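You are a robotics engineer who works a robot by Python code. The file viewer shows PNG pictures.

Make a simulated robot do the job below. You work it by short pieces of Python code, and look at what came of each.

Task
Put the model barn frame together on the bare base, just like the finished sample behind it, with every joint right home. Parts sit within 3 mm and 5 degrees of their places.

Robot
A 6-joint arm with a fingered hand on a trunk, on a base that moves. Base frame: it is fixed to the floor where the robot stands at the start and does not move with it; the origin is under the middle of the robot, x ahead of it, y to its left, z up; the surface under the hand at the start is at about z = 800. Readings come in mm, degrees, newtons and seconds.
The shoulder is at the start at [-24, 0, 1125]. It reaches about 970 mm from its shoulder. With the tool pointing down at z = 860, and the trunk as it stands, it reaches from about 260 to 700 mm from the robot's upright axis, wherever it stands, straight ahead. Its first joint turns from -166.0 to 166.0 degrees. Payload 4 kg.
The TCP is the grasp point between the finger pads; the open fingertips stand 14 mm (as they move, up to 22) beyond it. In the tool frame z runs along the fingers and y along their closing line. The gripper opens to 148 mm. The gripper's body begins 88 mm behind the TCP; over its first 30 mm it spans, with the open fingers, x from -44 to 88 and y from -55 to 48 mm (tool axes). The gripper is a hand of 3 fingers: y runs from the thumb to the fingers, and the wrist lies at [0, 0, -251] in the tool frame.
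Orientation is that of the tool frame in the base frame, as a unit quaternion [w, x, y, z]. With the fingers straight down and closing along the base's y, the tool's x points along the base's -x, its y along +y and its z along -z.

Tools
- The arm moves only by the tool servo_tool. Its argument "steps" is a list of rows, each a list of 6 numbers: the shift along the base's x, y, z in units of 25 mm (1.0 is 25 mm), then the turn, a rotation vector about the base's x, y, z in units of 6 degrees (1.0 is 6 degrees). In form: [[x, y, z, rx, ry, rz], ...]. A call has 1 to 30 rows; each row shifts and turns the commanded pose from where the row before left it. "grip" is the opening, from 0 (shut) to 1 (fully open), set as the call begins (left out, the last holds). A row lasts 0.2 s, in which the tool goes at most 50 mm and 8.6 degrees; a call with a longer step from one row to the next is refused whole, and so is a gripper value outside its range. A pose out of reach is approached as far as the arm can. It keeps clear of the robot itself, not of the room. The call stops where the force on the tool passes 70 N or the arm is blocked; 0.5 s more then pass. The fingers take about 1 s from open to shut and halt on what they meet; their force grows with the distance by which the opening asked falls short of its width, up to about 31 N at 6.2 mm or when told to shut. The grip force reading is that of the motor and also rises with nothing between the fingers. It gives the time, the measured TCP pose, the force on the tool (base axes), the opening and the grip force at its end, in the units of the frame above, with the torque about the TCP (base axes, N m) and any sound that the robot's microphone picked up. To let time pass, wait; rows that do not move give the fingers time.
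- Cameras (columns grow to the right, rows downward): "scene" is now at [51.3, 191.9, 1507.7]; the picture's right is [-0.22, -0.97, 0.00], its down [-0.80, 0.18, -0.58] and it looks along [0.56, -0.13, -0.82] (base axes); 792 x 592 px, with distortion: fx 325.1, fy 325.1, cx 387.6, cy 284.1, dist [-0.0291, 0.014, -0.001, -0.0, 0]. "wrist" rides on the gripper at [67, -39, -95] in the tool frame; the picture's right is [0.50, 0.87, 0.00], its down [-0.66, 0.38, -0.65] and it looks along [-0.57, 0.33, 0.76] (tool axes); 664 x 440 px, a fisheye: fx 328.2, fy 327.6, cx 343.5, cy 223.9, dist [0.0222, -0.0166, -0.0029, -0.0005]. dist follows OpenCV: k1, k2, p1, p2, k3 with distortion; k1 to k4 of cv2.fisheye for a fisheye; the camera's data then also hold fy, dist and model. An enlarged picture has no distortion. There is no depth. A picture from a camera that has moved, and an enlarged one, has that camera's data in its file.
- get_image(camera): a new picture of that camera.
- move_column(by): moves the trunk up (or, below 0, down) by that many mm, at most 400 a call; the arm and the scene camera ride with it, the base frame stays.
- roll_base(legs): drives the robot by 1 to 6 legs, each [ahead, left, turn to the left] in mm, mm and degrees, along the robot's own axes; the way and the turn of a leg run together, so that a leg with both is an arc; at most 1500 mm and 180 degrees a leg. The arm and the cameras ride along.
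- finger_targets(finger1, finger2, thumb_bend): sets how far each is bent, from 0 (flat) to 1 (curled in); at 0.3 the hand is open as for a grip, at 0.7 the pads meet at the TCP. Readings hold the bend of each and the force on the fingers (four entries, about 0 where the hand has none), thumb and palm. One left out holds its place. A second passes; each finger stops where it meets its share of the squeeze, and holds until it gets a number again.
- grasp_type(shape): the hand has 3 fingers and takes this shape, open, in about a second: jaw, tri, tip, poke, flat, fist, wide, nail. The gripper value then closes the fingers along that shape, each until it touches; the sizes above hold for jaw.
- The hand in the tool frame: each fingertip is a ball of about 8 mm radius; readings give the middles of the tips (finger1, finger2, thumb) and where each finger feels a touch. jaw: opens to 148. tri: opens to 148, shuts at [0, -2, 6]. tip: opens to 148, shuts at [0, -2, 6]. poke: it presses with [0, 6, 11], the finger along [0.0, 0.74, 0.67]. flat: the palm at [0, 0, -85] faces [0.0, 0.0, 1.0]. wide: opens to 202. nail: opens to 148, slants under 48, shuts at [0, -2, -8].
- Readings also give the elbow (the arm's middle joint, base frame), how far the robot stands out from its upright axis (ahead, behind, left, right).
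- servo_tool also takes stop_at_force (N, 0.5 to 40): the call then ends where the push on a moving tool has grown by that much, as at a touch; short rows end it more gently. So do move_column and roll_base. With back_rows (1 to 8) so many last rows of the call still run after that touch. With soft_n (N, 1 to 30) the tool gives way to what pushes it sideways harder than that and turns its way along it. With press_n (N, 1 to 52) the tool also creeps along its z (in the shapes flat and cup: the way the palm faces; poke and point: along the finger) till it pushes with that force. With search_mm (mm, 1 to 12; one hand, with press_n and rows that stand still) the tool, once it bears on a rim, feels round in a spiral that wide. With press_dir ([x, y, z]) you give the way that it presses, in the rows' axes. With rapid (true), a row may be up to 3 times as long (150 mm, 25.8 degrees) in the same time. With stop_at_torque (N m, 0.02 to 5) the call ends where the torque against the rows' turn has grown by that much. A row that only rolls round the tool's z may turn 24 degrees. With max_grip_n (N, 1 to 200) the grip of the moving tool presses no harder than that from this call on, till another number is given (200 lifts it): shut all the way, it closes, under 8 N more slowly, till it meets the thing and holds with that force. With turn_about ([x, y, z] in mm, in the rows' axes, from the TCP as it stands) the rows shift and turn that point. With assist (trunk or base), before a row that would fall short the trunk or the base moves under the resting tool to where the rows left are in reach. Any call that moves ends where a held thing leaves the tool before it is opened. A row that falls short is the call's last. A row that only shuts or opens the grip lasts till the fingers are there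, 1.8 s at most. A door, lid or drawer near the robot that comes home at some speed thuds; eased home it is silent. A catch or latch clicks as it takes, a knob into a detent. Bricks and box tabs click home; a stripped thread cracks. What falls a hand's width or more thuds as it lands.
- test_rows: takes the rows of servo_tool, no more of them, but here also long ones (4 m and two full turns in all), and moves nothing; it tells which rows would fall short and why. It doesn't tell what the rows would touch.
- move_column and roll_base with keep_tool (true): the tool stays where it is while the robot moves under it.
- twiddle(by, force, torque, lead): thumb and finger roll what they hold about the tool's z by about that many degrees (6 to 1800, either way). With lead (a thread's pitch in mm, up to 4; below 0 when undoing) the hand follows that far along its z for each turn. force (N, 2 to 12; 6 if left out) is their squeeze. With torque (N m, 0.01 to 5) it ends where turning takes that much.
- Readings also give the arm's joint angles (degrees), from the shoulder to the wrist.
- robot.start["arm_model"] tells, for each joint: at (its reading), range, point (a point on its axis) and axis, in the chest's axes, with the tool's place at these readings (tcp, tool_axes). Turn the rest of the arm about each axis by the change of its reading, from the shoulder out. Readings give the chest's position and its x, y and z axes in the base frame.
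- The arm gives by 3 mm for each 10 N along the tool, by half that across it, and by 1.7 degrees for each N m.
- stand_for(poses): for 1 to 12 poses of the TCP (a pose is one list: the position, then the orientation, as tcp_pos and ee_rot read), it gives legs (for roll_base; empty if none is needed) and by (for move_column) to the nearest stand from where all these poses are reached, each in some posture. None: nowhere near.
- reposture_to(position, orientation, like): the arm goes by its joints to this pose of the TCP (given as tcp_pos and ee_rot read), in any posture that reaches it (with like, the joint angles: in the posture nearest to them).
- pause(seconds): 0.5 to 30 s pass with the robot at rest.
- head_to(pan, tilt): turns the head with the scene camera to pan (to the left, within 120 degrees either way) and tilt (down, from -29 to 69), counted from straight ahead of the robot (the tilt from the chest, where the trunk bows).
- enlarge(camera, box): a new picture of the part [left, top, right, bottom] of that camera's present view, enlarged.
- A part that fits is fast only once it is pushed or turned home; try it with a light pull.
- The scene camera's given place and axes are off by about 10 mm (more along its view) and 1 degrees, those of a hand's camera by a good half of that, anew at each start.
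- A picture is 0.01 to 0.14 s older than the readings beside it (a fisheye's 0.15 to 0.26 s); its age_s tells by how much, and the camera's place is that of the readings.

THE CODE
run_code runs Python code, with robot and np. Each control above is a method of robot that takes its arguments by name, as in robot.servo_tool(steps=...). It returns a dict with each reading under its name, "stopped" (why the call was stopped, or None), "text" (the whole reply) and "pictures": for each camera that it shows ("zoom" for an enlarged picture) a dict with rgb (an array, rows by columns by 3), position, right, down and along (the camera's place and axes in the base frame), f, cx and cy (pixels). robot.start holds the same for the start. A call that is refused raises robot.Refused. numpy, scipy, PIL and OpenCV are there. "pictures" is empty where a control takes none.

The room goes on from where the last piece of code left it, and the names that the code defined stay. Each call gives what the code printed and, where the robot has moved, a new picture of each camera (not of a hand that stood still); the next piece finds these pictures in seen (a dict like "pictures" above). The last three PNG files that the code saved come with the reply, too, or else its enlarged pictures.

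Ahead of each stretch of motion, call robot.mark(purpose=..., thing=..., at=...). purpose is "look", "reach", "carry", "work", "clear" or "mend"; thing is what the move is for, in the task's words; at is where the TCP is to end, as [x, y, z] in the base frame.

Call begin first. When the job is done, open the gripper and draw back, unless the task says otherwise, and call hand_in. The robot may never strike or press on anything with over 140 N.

Request:
begin()

```text
The code runs in /workdir/runs/start0.
time_s: 0.0
tcp_pos: [292.9, -181.0, 1133.8]
ee_rot: [0.0, -0.001, 1.0, -0.001]
force: [0.7, -1.1, -0.3]
wrist_torque: [0.04, 0.02, 0.01]
grip_width: 147.8
finger_force: 0.2
shape: jaw
bend: [0.3, 0.3, 0.3]
finger forces: [0.1, 0.0, 0.1, 0.0, 0.0, 0.1]
fingertips: [[70.6, 40.8, 6.3], [-71.0, 40.9, 6.3], [0.4, -81.8, 5.4]]
joint angles: [32.7, -6.4, 0.0, 115.6, 4.5, 64.5, -124.5]
elbow: [20.9, 2.8, 1498.9]
trunk travel left (down, up): [-275.0, 42.0]
robot x, y, heading: [1.5, -1.4, 0.1]
stands out: [377.0, 278.0, 348.0, 272.0]
chest position: [-53.7, 0.1, 1129.1]
chest axes: [[0.9912, 0.0, -0.1322], [0.0, 1.0, 0.0], [0.1322, 0.0, 0.9912]]
head pan, tilt: [-12.9, 54.7]
at 0 s; pictures: scene, wrist
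```

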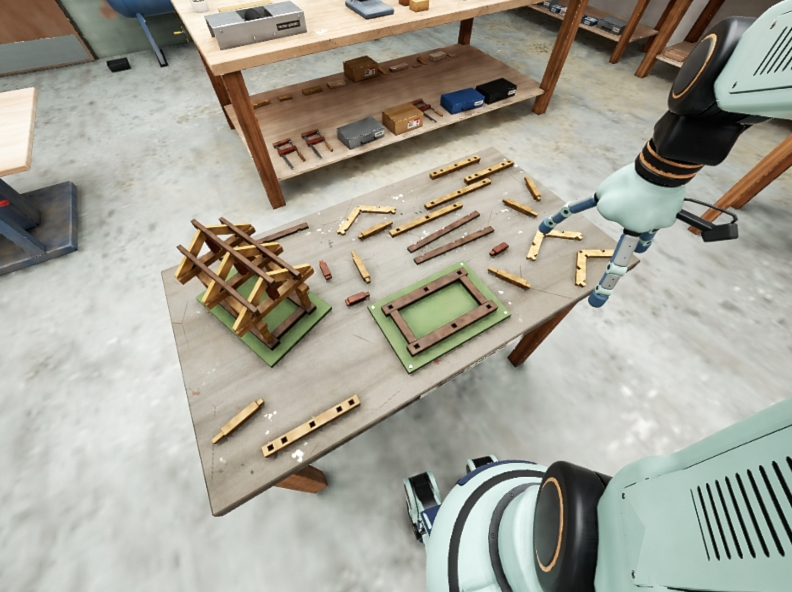

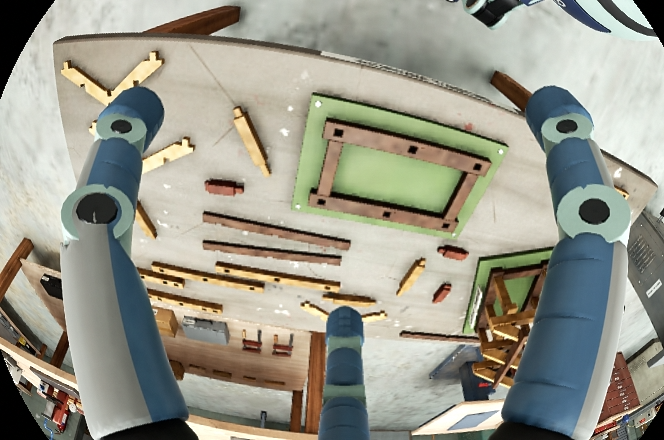

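```python
import pickle
from PIL import Image
print(robot.start.keys())
for k,v in robot.start.items():
    if k not in('pictures','text'): print(k,v)
for c,p in robot.start['pictures'].items():
    print(c,{k:v for k,v in p.items() if k!='rgb'})
z1=robot.enlarge(camera='scene',box=[160,200,350,380])['pictures']['zoom']
print({k:v for k,v in z1.items() if k!='rgb'},z1['rgb'].shape)
z2=robot.enlarge(camera='scene',box=[300,140,560,310])['pictures']['zoom']
z3=robot.enlarge(camera='scene',box=[350,240,530,385])['pictures']['zoom']
```

```text
dict_keys(['stopped', 'text', 'time_s', 'tcp_pos', 'ee_rot', 'force', 'wrist_torque', 'grip_width', 'finger_force', 'shape', 'bend', 'finger forces', 'fingertips', 'joint angles', 'elbow', 'trunk travel left (down, up)', 'robot x, y, heading', 'stands out', 'chest position', 'chest axes', 'head pan, tilt', 'pictures', 'arm_model'])
stopped None
time_s 0.0
tcp_pos [292.9, -181.0, 1133.8]
ee_rot [0.0, -0.001, 1.0, -0.001]
force [0.7, -1.1, -0.3]
wrist_torque [0.04, 0.02, 0.01]
grip_width 147.8
finger_force 0.2
shape jaw
bend [0.3, 0.3, 0.3]
finger forces [0.1, 0.0, 0.1, 0.0, 0.0, 0.1]
fingertips [[70.6, 40.8, 6.3], [-71.0, 40.9, 6.3], [0.4, -81.8, 5.4]]
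joint angles [32.7, -6.4, 0.0, 115.6, 4.5, 64.5, -124.5]
elbow [20.9, 2.8, 1498.9]
trunk travel left (down, up) [-275.0, 42.0]
robot x, y, heading [1.5, -1.4, 0.1]
stands out [377.0, 278.0, 348.0, 272.0]
chest position [-53.7, 0.1, 1129.1]
chest axes [[0.9912, 0.0, -0.1322], [0.0, 1.0, 0.0], [0.1322, 0.0, 0.9912]]
head pan, tilt [-12.9, 54.7]
arm_model {'at': [32.74, -6.44, 0.0, 115.63, 4.53, 64.46, -124.46], 'range': [[-164.0, 164.0], [-84.0, 118.0], [0.0, 0.0], [2.0, 147.0], [-164.0, 164.0], [-115.0, 115.0], [-172.0, 172.0]], 'point': [[30.0, 0.0, -167.5], [30.0, 0.0, 0.0], [19.4, 6.8, 111.6], [26.5, 2.3, 376.3], [124.8, -61.0, 375.8], [311.5, -181.0, 298.6], [320.8, -181.0, 229.2]], 'axis': [[0.0, 0.0, -1.0], [0.5408, 0.8411, 0.0], [0.0, 0.0, 0.0], [0.5408, 0.8411, 0.0], [0.7944, -0.5107, -0.3288], [0.561, 0.8245, 0.0746], [0.1323, -0.0003, -0.9912]], 'slides': [False, False, False, False, False, False, False], 'tcp': [344.7, -181.1, 50.1], 'tool_axes': [[-0.9912, 0.0001, -0.1323], [0.0002, 1.0, -0.0003], [0.1323, -0.0003, -0.9912]]}
scene {'position': array([  51.3,  191.9, 1507.7]), 'right': array([-0.2237, -0.9747,  0.    ]), 'down': array([-0.7957,  0.1826, -0.5775]), 'along': array([ 0.5628, -0.1292, -0.8164]), 'f': 325.1, 'cx': 387.6, 'cy': 284.1, 'fy': 325.1, 'dist': array([-0.0291,  0.014 , -0.001 , -0.    ,  0.    ]), 'model': 'radial', 'age_s': 0.033}
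wrist {'position': array([ 227.7, -221. , 1228.3]), 'right': array([-0.4992,  0.8665, -0.001 ]), 'down': array([0.6553, 0.3782, 0.6539]), 'along': array([ 0.567 ,  0.3257, -0.7566]), 'f': 328.2, 'cx': 343.5, 'cy': 223.9, 'fy': 327.6, 'dist': array([ 0.0222, -0.0166, -0.0029, -0.0005]), 'model': 'fisheye', 'age_s': 0.239}
{'position': array([  51.3,  191.9, 1507.7]), 'right': array([-0.2237, -0.9747,  0.    ]), 'down': array([-0.7957,  0.1826, -0.5775]), 'along': array([ 0.5628, -0.1292, -0.8164]), 'f': 1048.1, 'cx': 828.3, 'cy': 273.5, 'age_s': 0.033} (588, 792, 3)
at 0 s; pictures: 002_zoom.png, 003_zoom.png, 004_zoom.png
```

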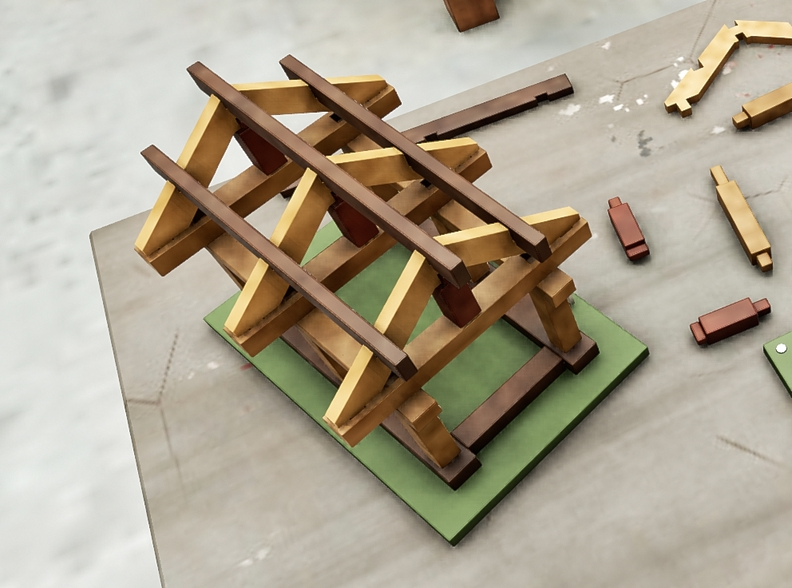

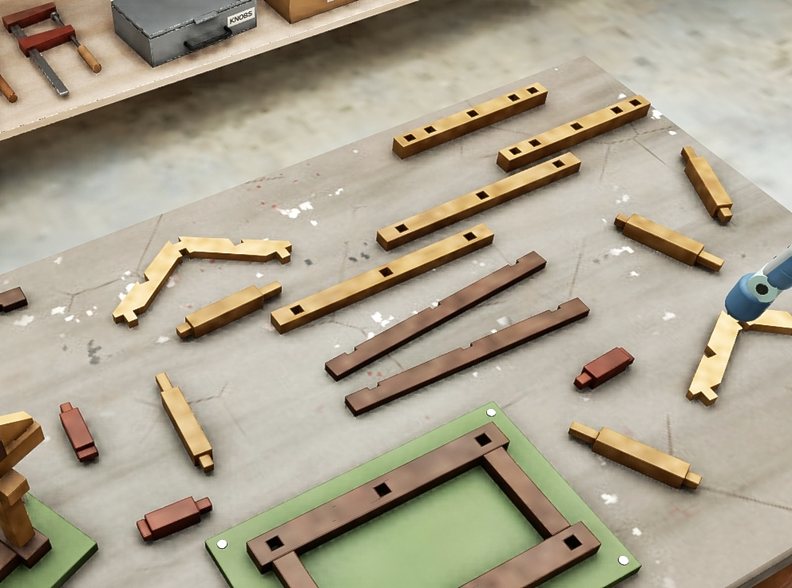

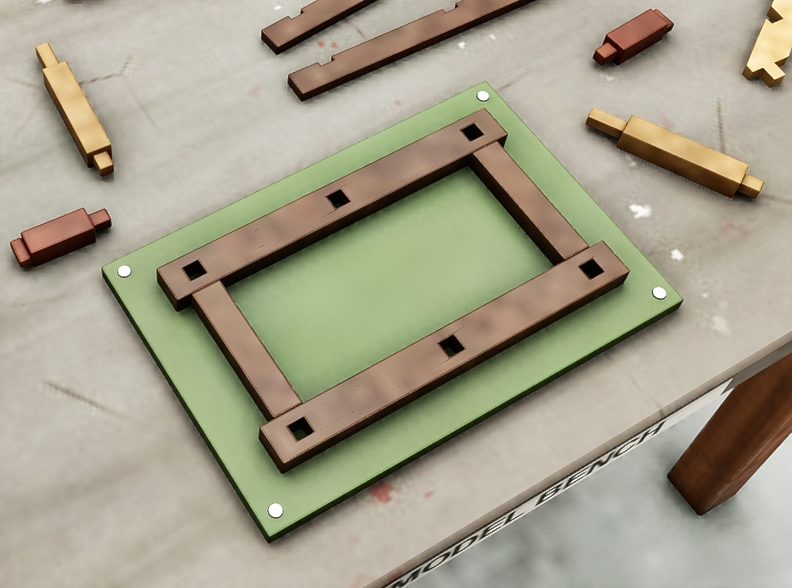

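```python
def Z(cam,box):
    return robot.enlarge(camera=cam,box=box)['pictures']['zoom']
z4=Z('scene',[200,380,370,470])
z5=Z('scene',[490,160,660,300])
z6=Z('scene',[230,240,345,370])
```

```text
at 0 s; pictures: 005_zoom.png, 006_zoom.png, 007_zoom.png
```

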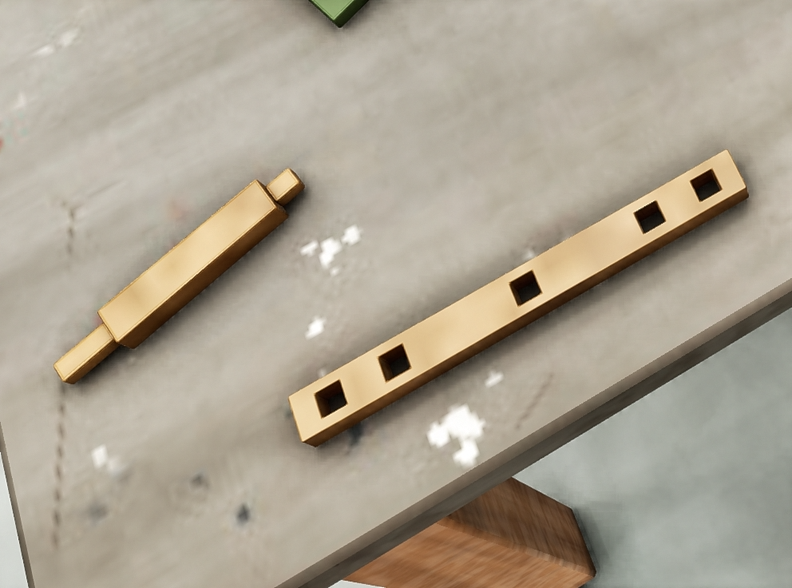

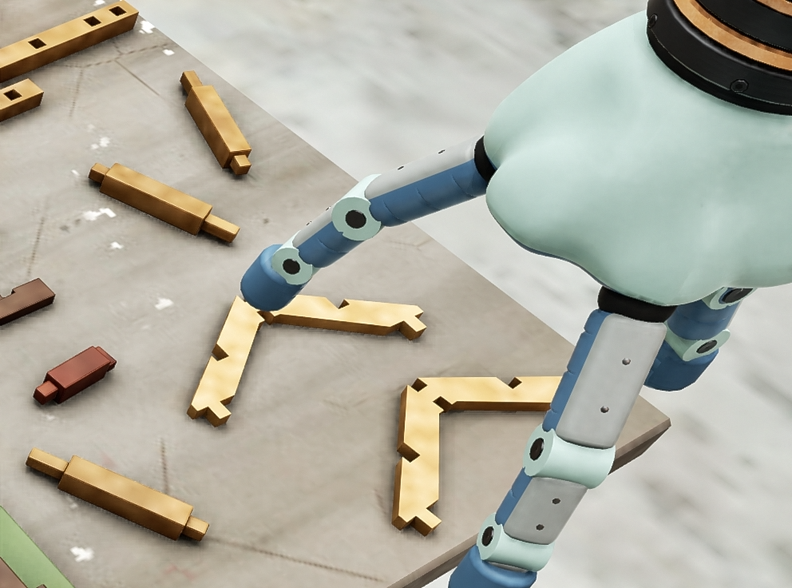

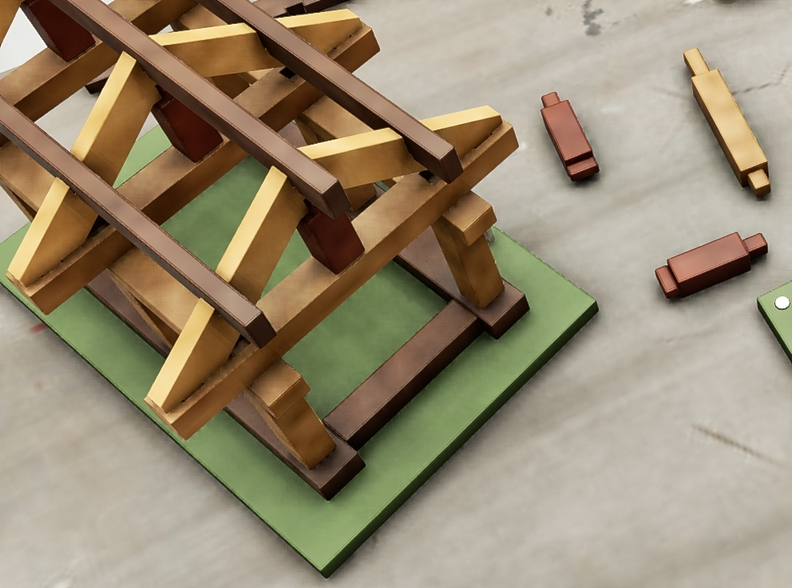

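```python
w1=Z('wrist',[440,230,580,400])
w2=Z('wrist',[280,80,520,250])
w3=Z('wrist',[50,30,300,230])
for w in (w1,w2,w3): print({k:v for k,v in w.items() if k!='rgb'},w['rgb'].shape)
```

```text
{'position': array([ 227.7, -221. , 1228.3]), 'right': array([-0.4992,  0.8665, -0.001 ]), 'down': array([0.6553, 0.3782, 0.6539]), 'along': array([ 0.567 ,  0.3257, -0.7566]), 'f': 915.7, 'cx': -263.4, 'cy': -17.7, 'age_s': 0.239} (664, 664, 3)
{'position': array([ 227.7, -221. , 1228.3]), 'right': array([-0.4992,  0.8665, -0.001 ]), 'down': array([0.6553, 0.3782, 0.6539]), 'along': array([ 0.567 ,  0.3257, -0.7566]), 'f': 783.5, 'cx': 163.3, 'cy': 501.8, 'age_s': 0.239} (664, 664, 3)
{'position': array([ 227.7, -221. , 1228.3]), 'right': array([-0.4992,  0.8665, -0.001 ]), 'down': array([0.6553, 0.3782, 0.6539]), 'along': array([ 0.567 ,  0.3257, -0.7566]), 'f': 472.3, 'cx': 726.7, 'cy': 566.4, 'age_s': 0.239} (664, 664, 3)
at 0 s; pictures: 008_zoom.png, 009_zoom.png, 010_zoom.png
```

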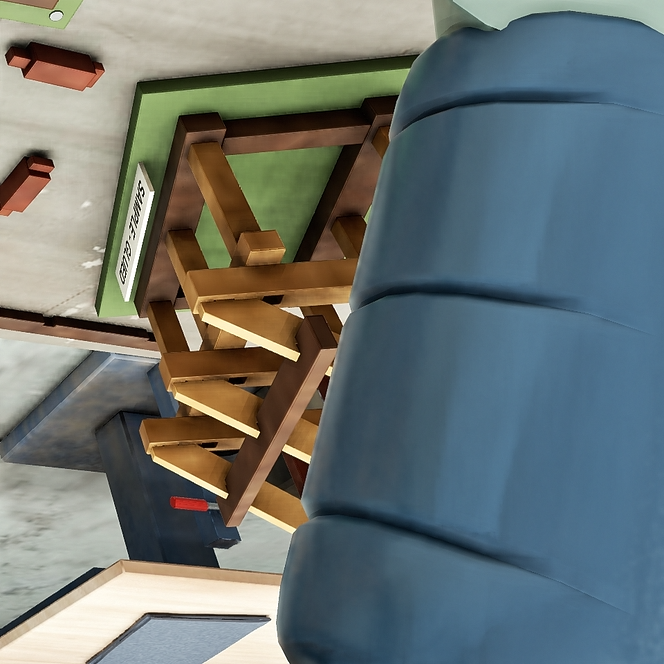

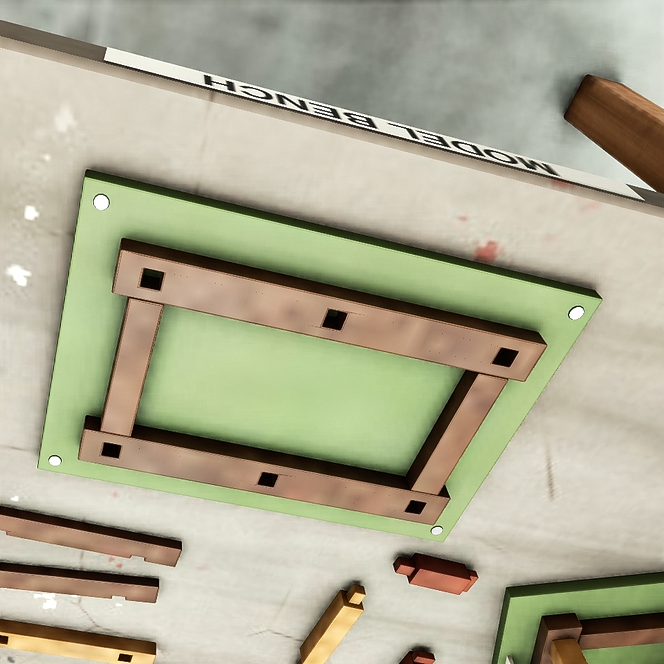

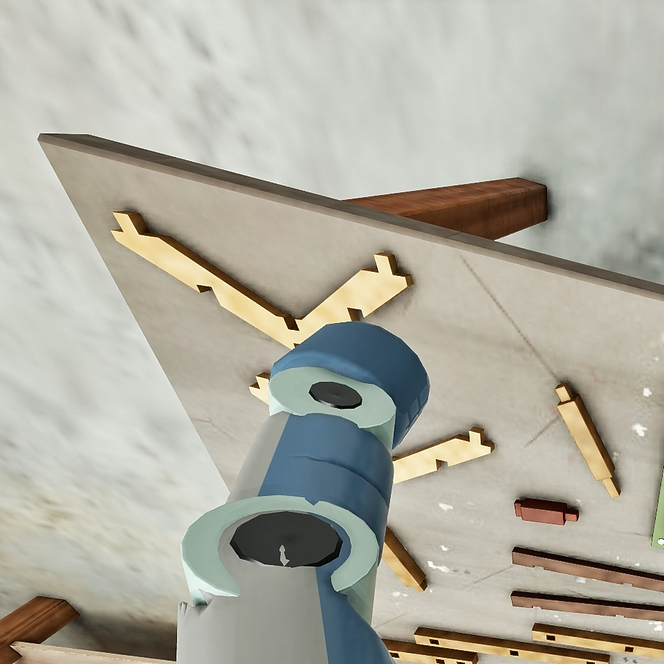

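```python
import time,cv2,os
print(os.getcwd())
from scipy.spatial.transform import Rotation as Rot
from scipy.optimize import least_squares
np.set_printoptions(precision=2,suppress=True,linewidth=160)
def camR(p):
    R=np.array([p['right'],p['down'],p['along']],float)
    U,_,Vt=np.linalg.svd(R); return U@Vt
def proj(p,X):
    X=np.atleast_2d(np.array(X,float)); c=(X-p['position'])@camR(p).T
    x=c[:,0]/c[:,2]; y=c[:,1]/c[:,2]
    m=p.get('model'); fy=p.get('fy',p['f'])
    if m=='fisheye':
        r=np.hypot(c[:,0],c[:,1]); th=np.arctan2(r,c[:,2]); k=p['dist']
        td=th*(1+k[0]*th**2+k[1]*th**4+k[2]*th**6+k[3]*th**8)
        x=c[:,0]/np.maximum(r,1e-9)*td; y=c[:,1]/np.maximum(r,1e-9)*td
    elif m=='radial':
        k1,k2,p1,p2,k3=p['dist']; r2=x*x+y*y; s=1+k1*r2+k2*r2**2+k3*r2**3
        x,y=x*s+2*p1*x*y+p2*(r2+2*x*x), y*s+p1*(r2+2*y*y)+2*p2*x*y
    return np.stack([x*p['f']+p['cx'],y*fy+p['cy']],1)
def ray(p,uv):
    uv=np.atleast_2d(np.array(uv,float)); m=p.get('model'); fy=p.get('fy',p['f'])
    x=(uv[:,0]-p['cx'])/p['f']; y=(uv[:,1]-p['cy'])/fy
    if m=='fisheye':
        td=np.hypot(x,y); th=td.copy(); k=p['dist']
        for _ in range(20): th=td/(1+k[0]*th**2+k[1]*th**4+k[2]*th**6+k[3]*th**8)
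        d=np.stack([x/np.maximum(td,1e-9)*np.sin(th),y/np.maximum(td,1e-9)*np.sin(th),np.cos(th)],1)
    else:
        if m=='radial':
            K=np.eye(3); u=cv2.undistortPoints(np.stack([x,y],1)[:,None,:],K,np.array(p['dist']))[:,0]; x,y=u[:,0],u[:,1]
        d=np.stack([x,y,np.ones_like(x)],1)
    d=d@camR(p); return d/np.linalg.norm(d,axis=1,keepdims=True)
def onz(p,uv,z):
    d=ray(p,uv); t=(z-p['position'][2])/d[:,2]; return p['position']+d*t[:,None]
def tri(obs):
    A=np.zeros((3,3)); b=np.zeros(3); L=[]
    for p,uv in obs:
        d=ray(p,uv)[0]; M=np.eye(3)-np.outer(d,d); A+=M; b+=M@p['position']; L.append((M,p['position']))
    X=np.linalg.solve(A,b); return X,[float(np.round(np.linalg.norm(M@(X-o)),1)) for M,o in L]
S=[(472,132),(338,198),(194,269),(591,267),(451,345),(300,428),(483,96),(124,271),(659,293),(276,510)]
W=[(111,450),(268,479),(415,507),(152,279),(335,319),(506,356),(55,460),(437,530),(101,202),(576,313)]
for s,w in zip(S,W): print(tri([(z3,s),(w2,w)]))
def ortho(p,x0,x1,y0,y1,z,s=1.0):
    xs=np.arange(x1,x0,-1/s); ys=np.arange(y1,y0,-1/s)
    Xg,Yg=np.meshgrid(xs,ys,indexing='ij'); P=np.stack([Xg.ravel(),Yg.ravel(),np.full(Xg.size,z)],1)
    uv=proj(p,P).astype(np.float32).reshape(Xg.shape+(2,))
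    return cv2.remap(np.ascontiguousarray(p['rgb']),uv[...,0],uv[...,1],cv2.INTER_CUBIC)
S0=robot.start['pictures']['scene']; W0=robot.start['pictures']['wrist']
im=ortho(S0,100,1100,-650,750,808,0.9)
for x in range(100,1101,100): 
    cv2.line(im,(0,int((1100-x)*.9)),(im.shape[1],int((1100-x)*.9)),(0,0,255),1); cv2.putText(im,str(x),(2,int((1100-x)*.9)-2),0,.4,(0,0,255))
for y in range(-600,751,100): 
    cv2.line(im,(int((750-y)*.9),0),(int((750-y)*.9),im.shape[0]),(0,0,255),1); cv2.putText(im,str(y),(int((750-y)*.9)+2,12),0,.4,(0,0,255))
Image.fromarray(im).save('o.png')
```

```text
/workdir/runs/start0
(array([ 502.71, -102.19,  838.59]), [3.0, 3.0])
(array([472.87,  -3.79, 838.52]), [2.9, 2.9])
(array([443.55,  94.54, 838.2 ]), [2.5, 2.5])
(array([ 390.25, -135.8 ,  840.7 ]), [2.8, 2.8])
(array([360.51, -37.48, 839.48]), [2.4, 2.4])
(array([330.51,  60.82, 839.33]), [2.4, 2.4])
(array([ 538.74, -125.85,  824.37]), [3.4, 3.4])
(array([460.14, 134.31, 823.82]), [2.5, 2.5])
(array([ 372.31, -175.72,  825.98]), [2.3, 2.3])
(array([293.77,  83.9 , 825.73]), [1.8, 1.8])
at 0 s; pictures: o.png
```

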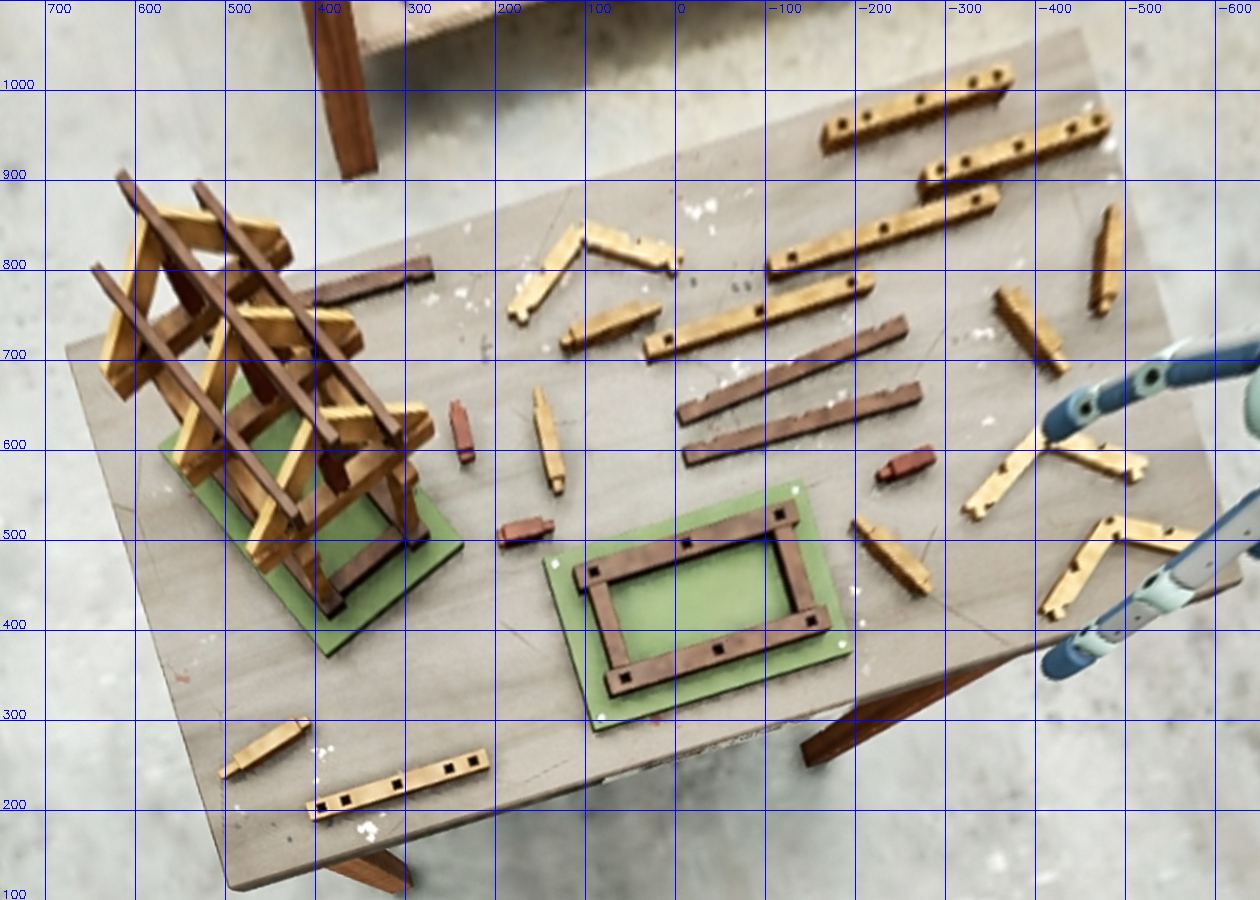

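```python
def zoomat(cam,X,half=60,ref=None):
    p=ref if ref is not None else robot.get_image(camera=cam)['pictures'][cam]
    X=np.array(X,float); uv=proj(p,X)[0]; d=np.linalg.norm(X-p['position'])
    R=camR(p); e=(X-p['position'])/d
    a=np.cross(e,R[1]); a/=np.linalg.norm(a); b=np.cross(e,a)
    q=proj(p,[X+half*a,X-half*a,X+half*b,X-half*b]); H,Wd=p['rgb'].shape[:2]
    box=[max(0,int(q[:,0].min())),max(0,int(q[:,1].min())),min(Wd,int(q[:,0].max())+1),min(H,int(q[:,1].max())+1)]
    return Z(cam,box)
a=zoomat('scene',[565,195,808],90,S0); print(a['f'],a['rgb'].shape)
b=zoomat('scene',[780,90,808],110,S0); print(b['f'])
c=zoomat('scene',[560,-430,808],130,S0); print(c['f'])
```

```text
2761.2 (588, 792, 3)
2573.0
2076.7
at 0 s; pictures: 011_zoom.png, 012_zoom.png, 013_zoom.png
```

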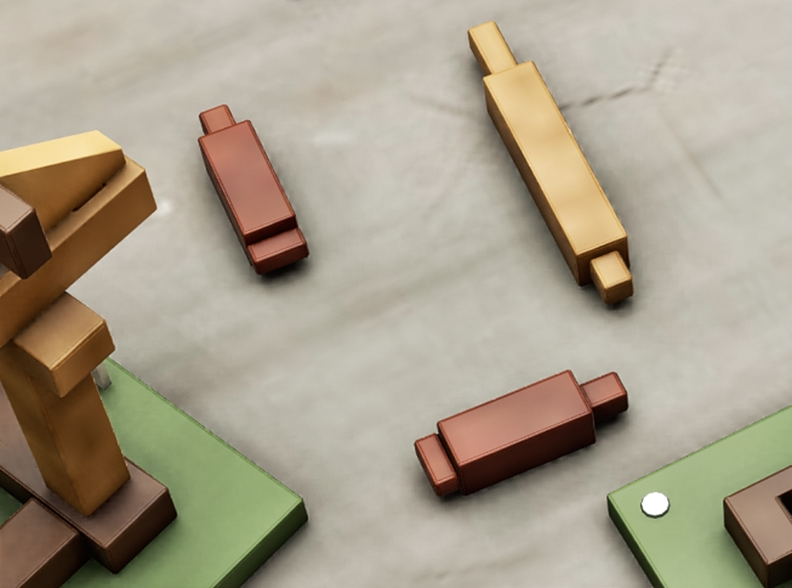

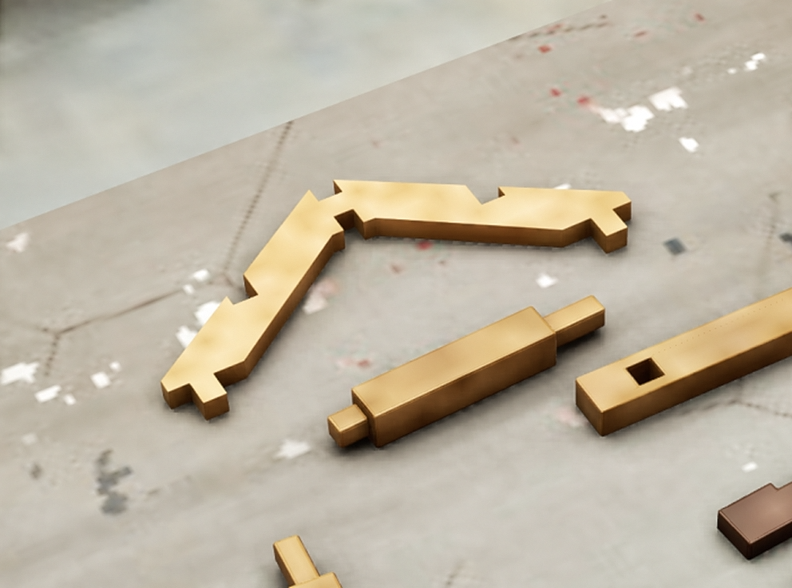

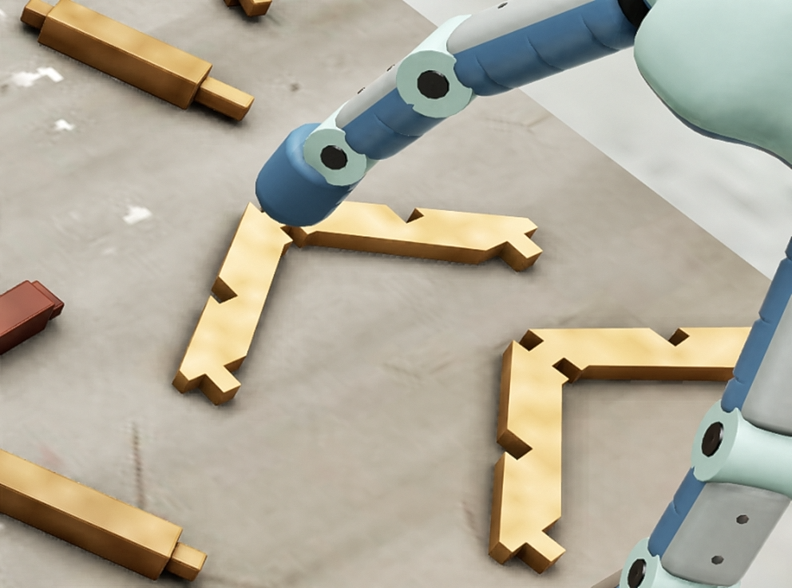

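```python
def q_of(R):
    q=Rot.from_matrix(R).as_quat(); return [float(q[3]),float(q[0]),float(q[1]),float(q[2])]
def R_of(q): return Rot.from_quat([q[1],q[2],q[3],q[0]]).as_matrix()
Rd=np.diag([-1.,1,-1])
def Rz(a): return Rot.from_euler('z',a,degrees=True).as_matrix()
for P in ([980,-270,815],[820,100,815],[780,340,815],[800,-475,815],[270,460,815],[730,70,815]):
    r=robot.stand_for(poses=[P+q_of(Rd)]); print(P,r['text'] if isinstance(r,dict) else r)
    d=(np.array(P)-robot.start['tcp_pos'])/25
    r=robot.test_rows(steps=[list(d)+[0,0,0]]); print('   ',r['text'])
d_=zoomat('scene',[780,340,808],110,S0)
e_=zoomat('scene',[650,-130,808],120,S0)
f_=Z('scene',[170,210,290,300])
```

```text
[980, -270, 815] legs: [[825.0, -750.0, 0.0]]
by: 0.0
    would fall short: row 1 (row 1: the arm is stretched; short by 361.0 mm and 0.0 degrees; no clear posture reaches the last pose from here; it does with the base 450.0 mm ahead and 0.0 to the left; with assist the robot looks for a place from which the rows are in reach)
fingertips at the last pose, as now bent (base frame): [[910.0, -229.0, 809.0], [1052.0, -229.0, 809.0], [981.0, -352.0, 809.0]]
[820, 100, 815] legs: [[300.0, -75.0, 0.0], [0.0, 0.0, 15.0]]
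by: -200.0
    would fall short: row 1 (row 1: the arm is stretched; short by 158.0 mm and 0.0 degrees; no clear posture reaches the last pose from here; it does with the base 200.0 mm ahead and 0.0 to the left; with assist the robot looks for a place from which the rows are in reach)
fingertips at the last pose, as now bent (base frame): [[750.0, 141.0, 809.0], [892.0, 141.0, 809.0], [821.0, 18.0, 809.0]]
[780, 340, 815] legs: [[225.0, 75.0, 0.0]]
by: -200.0
    would fall short: row 1 (row 1: the arm is stretched; short by 184.0 mm and 0.0 degrees; no clear posture reaches the last pose from here; it does with the base 300.0 mm ahead and 0.0 to the left; with assist the robot looks for a place from which the rows are in reach)
fingertips at the last pose, as now bent (base frame): [[710.0, 381.0, 809.0], [852.0, 381.0, 809.0], [781.0, 258.0, 809.0]]
[800, -475, 815] legs: [[300.0, -225.0, 0.0]]
by: -200.0
    would fall short: row 1 (row 1: the arm is stretched; short by 262.0 mm and 0.0 degrees; no clear posture reaches the last pose from here; it does with the base 212.0 mm ahead and -212.0 to the left; with assist the robot looks for a place from which the rows are in reach)
fingertips at the last pose, as now bent (base frame): [[730.0, -434.0, 809.0], [872.0, -434.0, 809.0], [801.0, -557.0, 809.0]]
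[270, 460, 815] legs: []
by: 0.0
    every row is in reach
fingertips at the last pose, as now bent (base frame): [[200.0, 501.0, 809.0], [342.0, 501.0, 809.0], [271.0, 378.0, 809.0]]
[730, 70, 815] legs: [[225.0, 0.0, 0.0]]
by: -200.0
    would fall short: row 1 (row 1: the arm is stretched; short by 47.0 mm and 0.0 degrees; no clear posture reaches the last pose from here; it does with the base 100.0 mm ahead and 0.0 to the left; it does with the tool turned by [0.0, -30.0, 0.0] degrees about the base axes; with assist the robot looks for a place from which the rows are in reach)
fingertips at the last pose, as now bent (base frame): [[660.0, 111.0, 809.0], [802.0, 111.0, 809.0], [731.0, -12.0, 809.0]]
at 0 s; pictures: scene, wrist, 026_zoom.png, 027_zoom.png, 028_zoom.png
```

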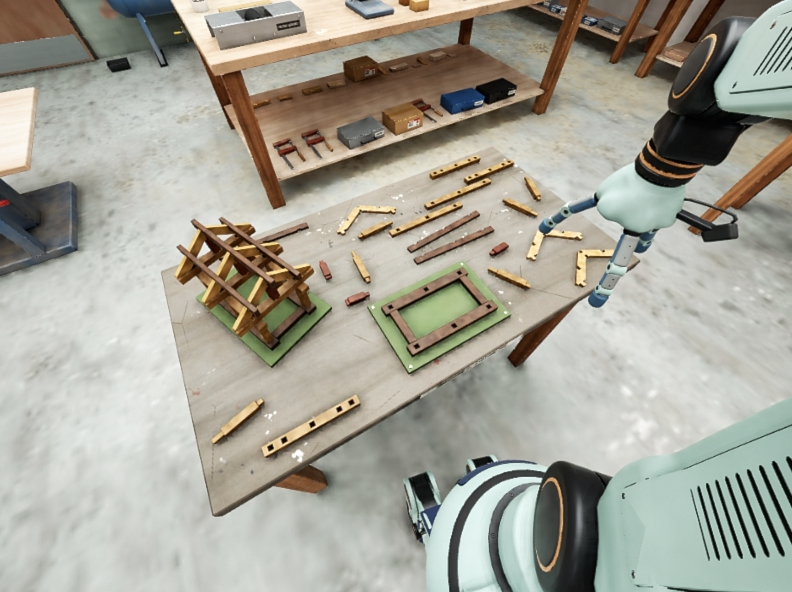

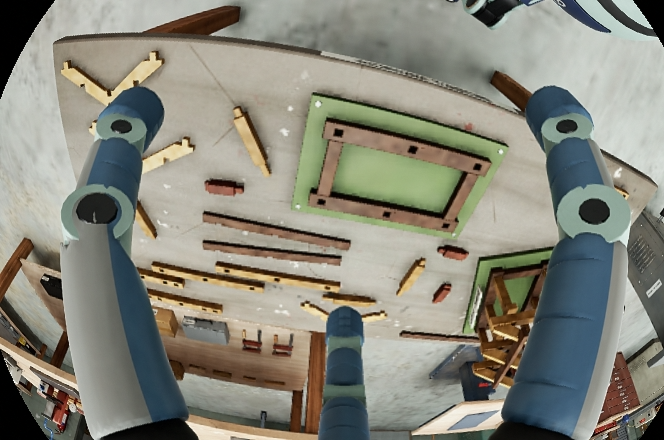

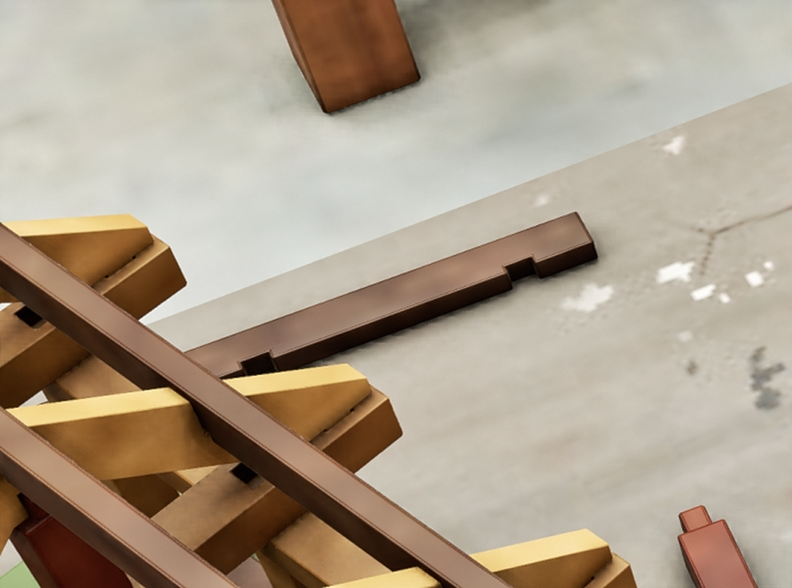

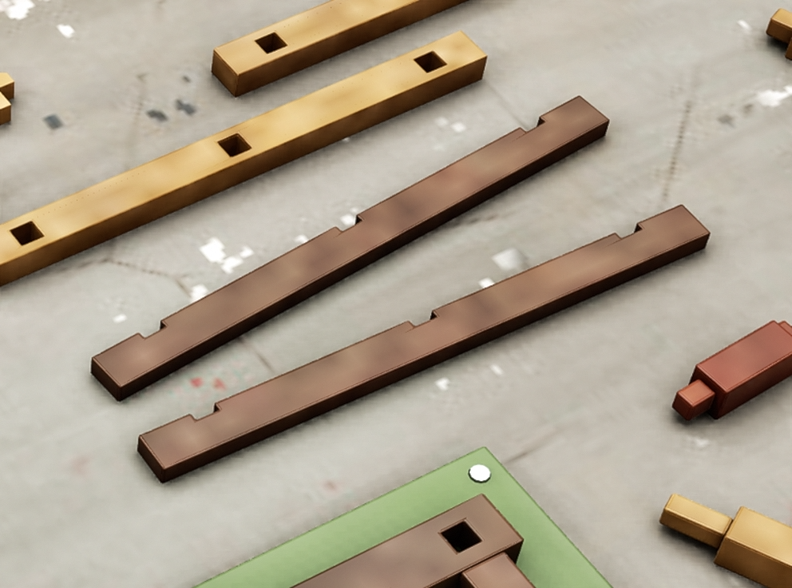

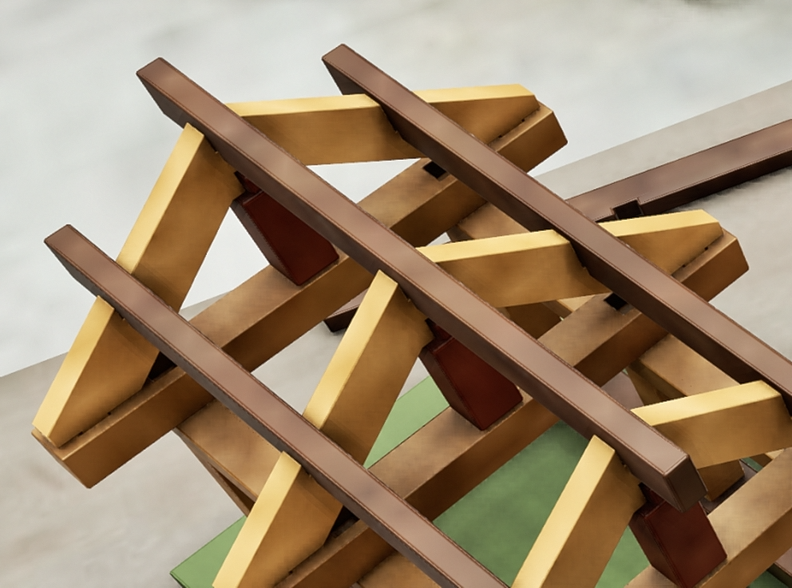

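```python
print(onz(S0,[[420,490],[480,465],[405,478]],60))
print('table corners',onz(S0,[[215,513],[162,271],[493,148],[639,259]],805))
print('legs top',onz(S0,[[300,480],[560,315]],720),'foot',onz(S0,[[517,360]],0))
for dz in (0,):
  for P in ([700,0,815],[740,0,815],[780,0,815],[820,0,815],[860,0,815]):
    d=(np.array(P)-robot.start['tcp_pos'])/25
    r=robot.test_rows(steps=[list(d)+[0,0,0]]); print(P,r['text'].split('\n')[0])
print(r.keys())
g1=Z('scene',[380,400,792,592])
g2=Z('scene',[520,150,760,320])
g3=Z('wrist',[40,70,220,440])
```

```text
[[  88.35   57.21   60.  ]
 [ 115.72 -196.71   60.  ]
 [ 139.66  102.64   60.  ]]
table corners [[ 116.21  493.17  805.  ]
 [ 717.34  676.72  805.  ]
 [1062.38 -450.48  805.  ]
 [ 460.56 -633.74  805.  ]]
legs top [[ 144.6   358.96  720.  ]
 [ 382.75 -379.49  720.  ]] foot [[ 504.44 -562.73    0.  ]]
[700, 0, 815] would fall short: row 1 (row 1: the arm is stretched; short by 7.0 mm and 0.0 degrees; no clear posture reaches the last pose from here; it does with the base 100.0 mm ahead and 0.0 to the left; it does with the tool turned by [0.0, -15.0, 0.0] degrees about the base axes; with assist the robot looks for a place from which the rows are in reach)
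[740, 0, 815] would fall short: row 1 (row 1: the arm is stretched; short by 56.0 mm and 0.0 degrees; no clear posture reaches the last pose from here; it does with the base 100.0 mm ahead and 0.0 to the left; it does with the tool turned by [0.0, -30.0, 0.0] degrees about the base axes; with assist the robot looks for a place from which the rows are in reach)
[780, 0, 815] would fall short: row 1 (row 1: the arm is stretched; short by 104.0 mm and 0.0 degrees; no clear posture reaches the last pose from here; it does with the base 200.0 mm ahead and 0.0 to the left; with assist the robot looks for a place from which the rows are in reach)
[820, 0, 815] would fall short: row 1 (row 1: the arm is stretched; short by 150.0 mm and 0.0 degrees; no clear posture reaches the last pose from here; it does with the base 200.0 mm ahead and 0.0 to the left; with assist the robot looks for a place from which the rows are in reach)
[860, 0, 815] would fall short: row 1 (row 1: the arm is stretched; short by 195.0 mm and 0.0 degrees; no clear posture reaches the last pose from here; it does with the base 300.0 mm ahead and 0.0 to the left; with assist the robot looks for a place from which the rows are in reach)
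dict_keys(['stopped', 'text', 'would fall short', 'fingertips at the last pose, as now bent (base frame)', 'pictures'])
at 0 s; pictures: scene, wrist, 035_zoom.png, 036_zoom.png, 037_zoom.png
```

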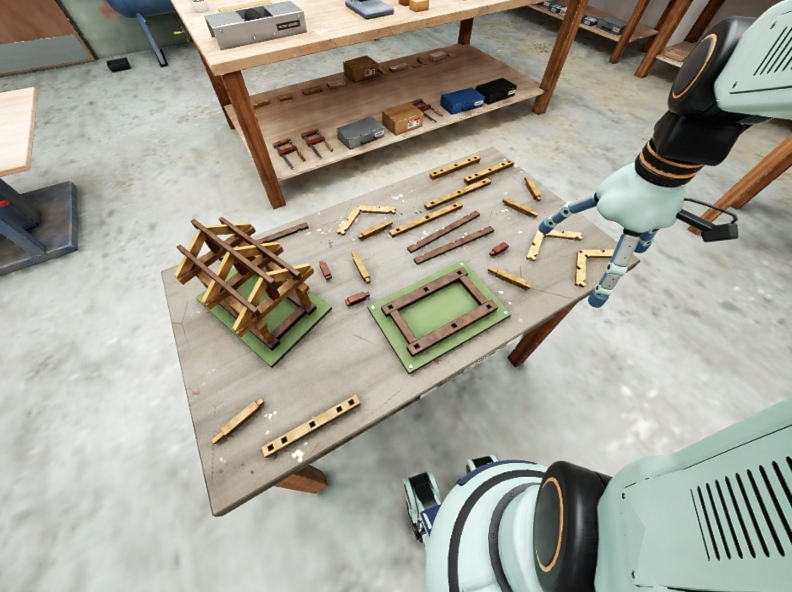

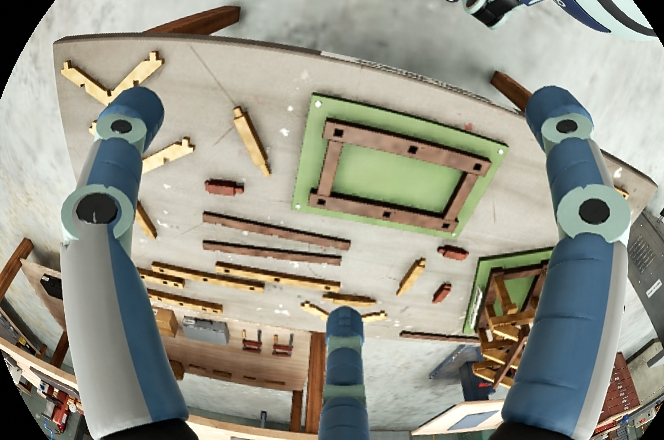

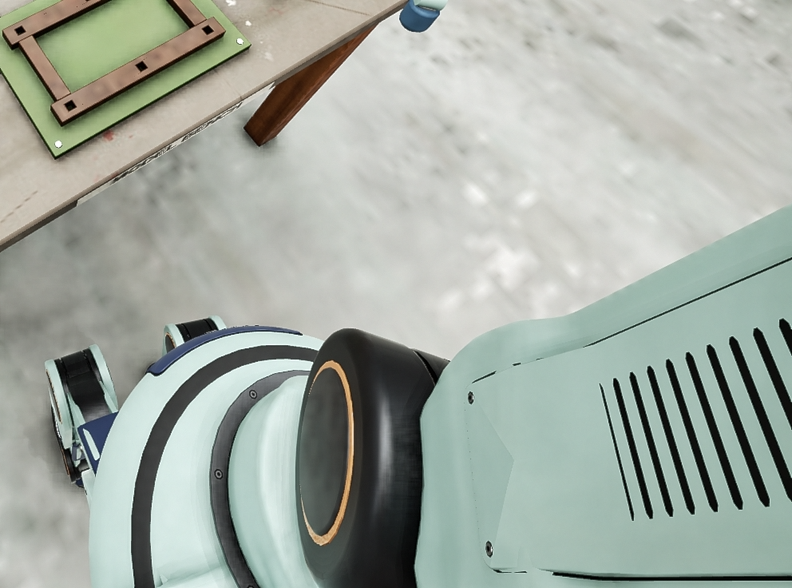

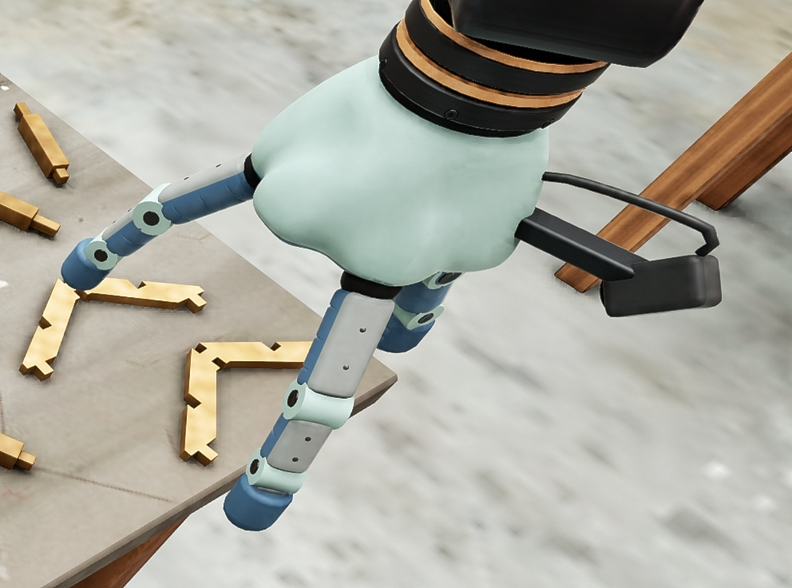

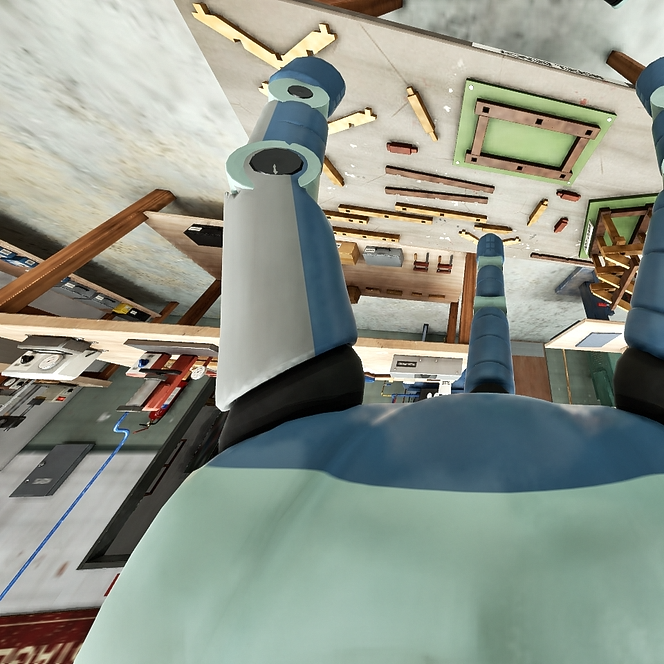

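```python
def D(a,b): return float(np.round(np.linalg.norm(np.array(a)-np.array(b)),1))
zt=805
P=onz(z4,[(289,398),(727,150),(745,183),(304,440),(331,398),(395,362),(526,288),(650,217),(706,185)],zt+16)
print('tie',P[6],D(P[0],P[1]),D(P[0],P[3]),[D(P[i],P[6]) for i in (4,5,7,8)])
def hgt(p,uv_top,uv_bot,zb):
    B=onz(p,uv_bot,zb)[0]; zs=np.arange(0,40,.1); e=[np.linalg.norm(proj(p,B+[0,0,h])[0]-uv_top) for h in zs]; return zs[int(np.argmin(e))],min(e)
print('plate h',hgt(b,(601,409),(603,435),zt),'post h',hgt(b,(375,417),(379,447),zt),'rafter h',hgt(b,(207,403),(209,418),zt),'purlin',hgt(e_,(162,463),(166,482),zt),'king',hgt(a,(459,463),(463,493),zt),'board',hgt(z3,(268,533),(270,542),zt))
P=onz(a,[(484,78),(532,61),(627,236),(577,254)],zt+18); print('post',D(P[0],P[1]),D(P[1],P[2]),P.mean(0))
Q=onz(a,[(469,29),(494,21),(517,63),(491,73),(591,259),(617,251),(631,277),(604,287)],zt+13.7); print(D(Q[0],Q[1]),D(Q[1],Q[2]),D(Q[4],Q[5]),D(Q[5],Q[6]))
P=onz(a,[(438,422),(569,369),(591,411),(459,463)],zt+18); print('king',D(P[0],P[1]),D(P[1],P[2]),P.mean(0))
Q=onz(a,[(579,386),(616,372),(627,393),(591,408),(416,441),(437,433),(457,474),(436,483)],zt+13.7); print(D(Q[0],Q[1]),D(Q[1],Q[2]),D(Q[4],Q[5]),D(Q[5],Q[6]))
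P=onz(e_,[(138,438),(682,205),(709,232),(162,463),(191,414),(216,402),(409,321),(432,311),(616,234),(638,224),(197,420)],zt+10); print('purlin',D(P[0],P[1]),D(P[0],P[3]),[D(P[0],P[i]) for i in range(4,10)],D(P[4],P[10]),P[:4].mean(0))
P=onz(z3,S[:6],zt+26); print('sill',D(P[0],P[1]),D(P[1],P[2]),D(P[0],P[3]),D(P[2],P[5]),P.mean(0))
# rafter ortho
im=ortho(b,715,865,-25,205,zt+10,4.0); Image.fromarray(im).save('o.png'); print(im.shape)
```

```text
tie [224.39 305.71 821.  ] 203.1 18.2 [86.5, 58.8, 58.9, 86.5]
plate h (np.float64(13.8), np.float64(2.4715081761082898)) post h (np.float64(16.0), np.float64(1.4528672034642351)) rafter h (np.float64(7.9), np.float64(0.4121683027991082)) purlin (np.float64(11.3), np.float64(6.245859507483605)) king (np.float64(16.7), np.float64(1.3530502424652426)) board (np.float64(13.100000000000001), np.float64(3.35500721176412))
post 16.7 78.1 [596.65 139.89 823.  ]
8.7 20.0 8.5 11.0
king 42.3 16.6 [502.48 168.67 823.  ]
12.0 8.4 6.6 15.8
purlin 269.0 15.3 [24.8, 36.8, 129.0, 140.4, 233.7, 245.5] 3.8 [ 624.27 -139.19  815.  ]
sill 104.4 104.3 118.2 119.0 [424.21 -23.5  831.  ]
(600, 920, 3)
at 0 s; pictures: o.png
```

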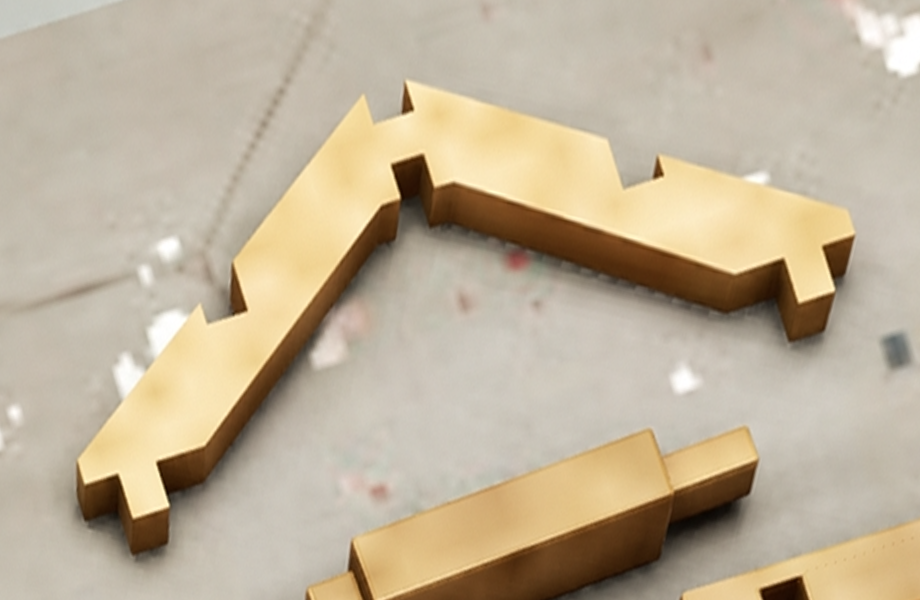

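```python
pts=np.array([(77,459),(83,485),(119,474),(132,519),(169,508),(156,461),(203,447),(384,204),(398,200),(390,163),(424,154),(436,188),(452,182),(735,274),(783,260),(799,303),(835,292),(822,246),(854,236),(848,210),(659,154),(663,177),(623,189),(607,138),(405,80),(414,111),(373,124),(364,94),(233,264),(246,311),(207,323),(201,303)],float)/4
pts[:,1]*=-1
o=(pts[1]+pts[18])/2; ex=(pts[18]-pts[1]); ex/=np.linalg.norm(ex); ey=np.array([-ex[1],ex[0]])
print(np.round(np.stack([(pts-o)@ex,(pts-o)@ey],1),1).tolist())
AM=robot.start['arm_model']
JI=[0,1,3,4,5,6]
PT=np.array(AM['point'],float); AX=np.array(AM['axis'],float); AT=np.array(AM['at'],float); RG=np.array(AM['range'],float)
def fk_chest(q):
    R=np.eye(3); t=np.zeros(3); pts=[]
    for j in JI:
        a=AX[j]/np.linalg.norm(AX[j]); Rj=Rot.from_rotvec(a*np.radians(q[j]-AT[j])).as_matrix()
        pts.append(R@PT[j]+t)
        t=t+R@(PT[j]-Rj@PT[j]); R=R@Rj
    return R@np.array(AM['tcp'])+t, R@np.array(AM['tool_axes']).T, pts
def chest_of(s): return np.array(s['chest position'],float), np.array(s['chest axes'],float).T
def fk(q,ch):
    p,R,pts=fk_chest(q); return ch[0]+ch[1]@p, ch[1]@R, [ch[0]+ch[1]@x for x in pts]
s0=robot.start
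print(fk(np.array(s0['joint angles']),chest_of(s0)))
def ik(p,R,q0,ch):
    q=np.array(q0,float)
    def res(x):
        qq=q.copy(); qq[JI]=x; pp,RR,_=fk(qq,ch)
        return np.r_[pp-p, 200*Rot.from_matrix(RR@R.T).as_rotvec(), 1e-3*(x-q[JI])]
    r=least_squares(res,q[JI],method='lm',max_nfev=200); qq=q.copy(); qq[JI]=r.x
    return qq, float(np.linalg.norm(r.fun[:6]))
```

```text
[[-100.7, 6.6], [-101.3, 0.0], [-91.9, -0.1], [-92.2, -11.9], [-82.6, -12.1], [-82.1, 0.1], [-69.8, -0.2], [-8.1, 43.7], [-4.4, 43.6], [-3.5, 53.0], [5.3, 52.5], [5.5, 43.5], [9.8, 43.7], [70.0, 0.1], [82.5, -0.3], [83.0, -11.7], [92.5, -11.9], [92.9, 0.1], [101.3, -0.0], [101.8, 6.6], [61.2, 34.5], [60.4, 28.7], [49.9, 28.9], [50.0, 42.3], [6.4, 71.6], [6.2, 63.5], [-4.5, 63.6], [-4.4, 71.4], [-48.6, 41.1], [-49.1, 28.9], [-59.3, 29.0], [-59.2, 34.2]]
(array([ 294.67, -180.89, 1133.09]), array([[-1., -0., -0.],
       [-0.,  1., -0.],
       [ 0., -0., -1.]]), [array([-46.11,   0.1 , 959.11]), array([ -23.96,    0.1 , 1125.13]), array([  22.53,    2.26, 1498.56]), array([ 119.94,  -60.98, 1485.04]), array([ 294.86, -180.84, 1383.79]), array([ 294.83, -180.82, 1313.77])])
at 0 s; pictures: none, as the robot has not moved
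```

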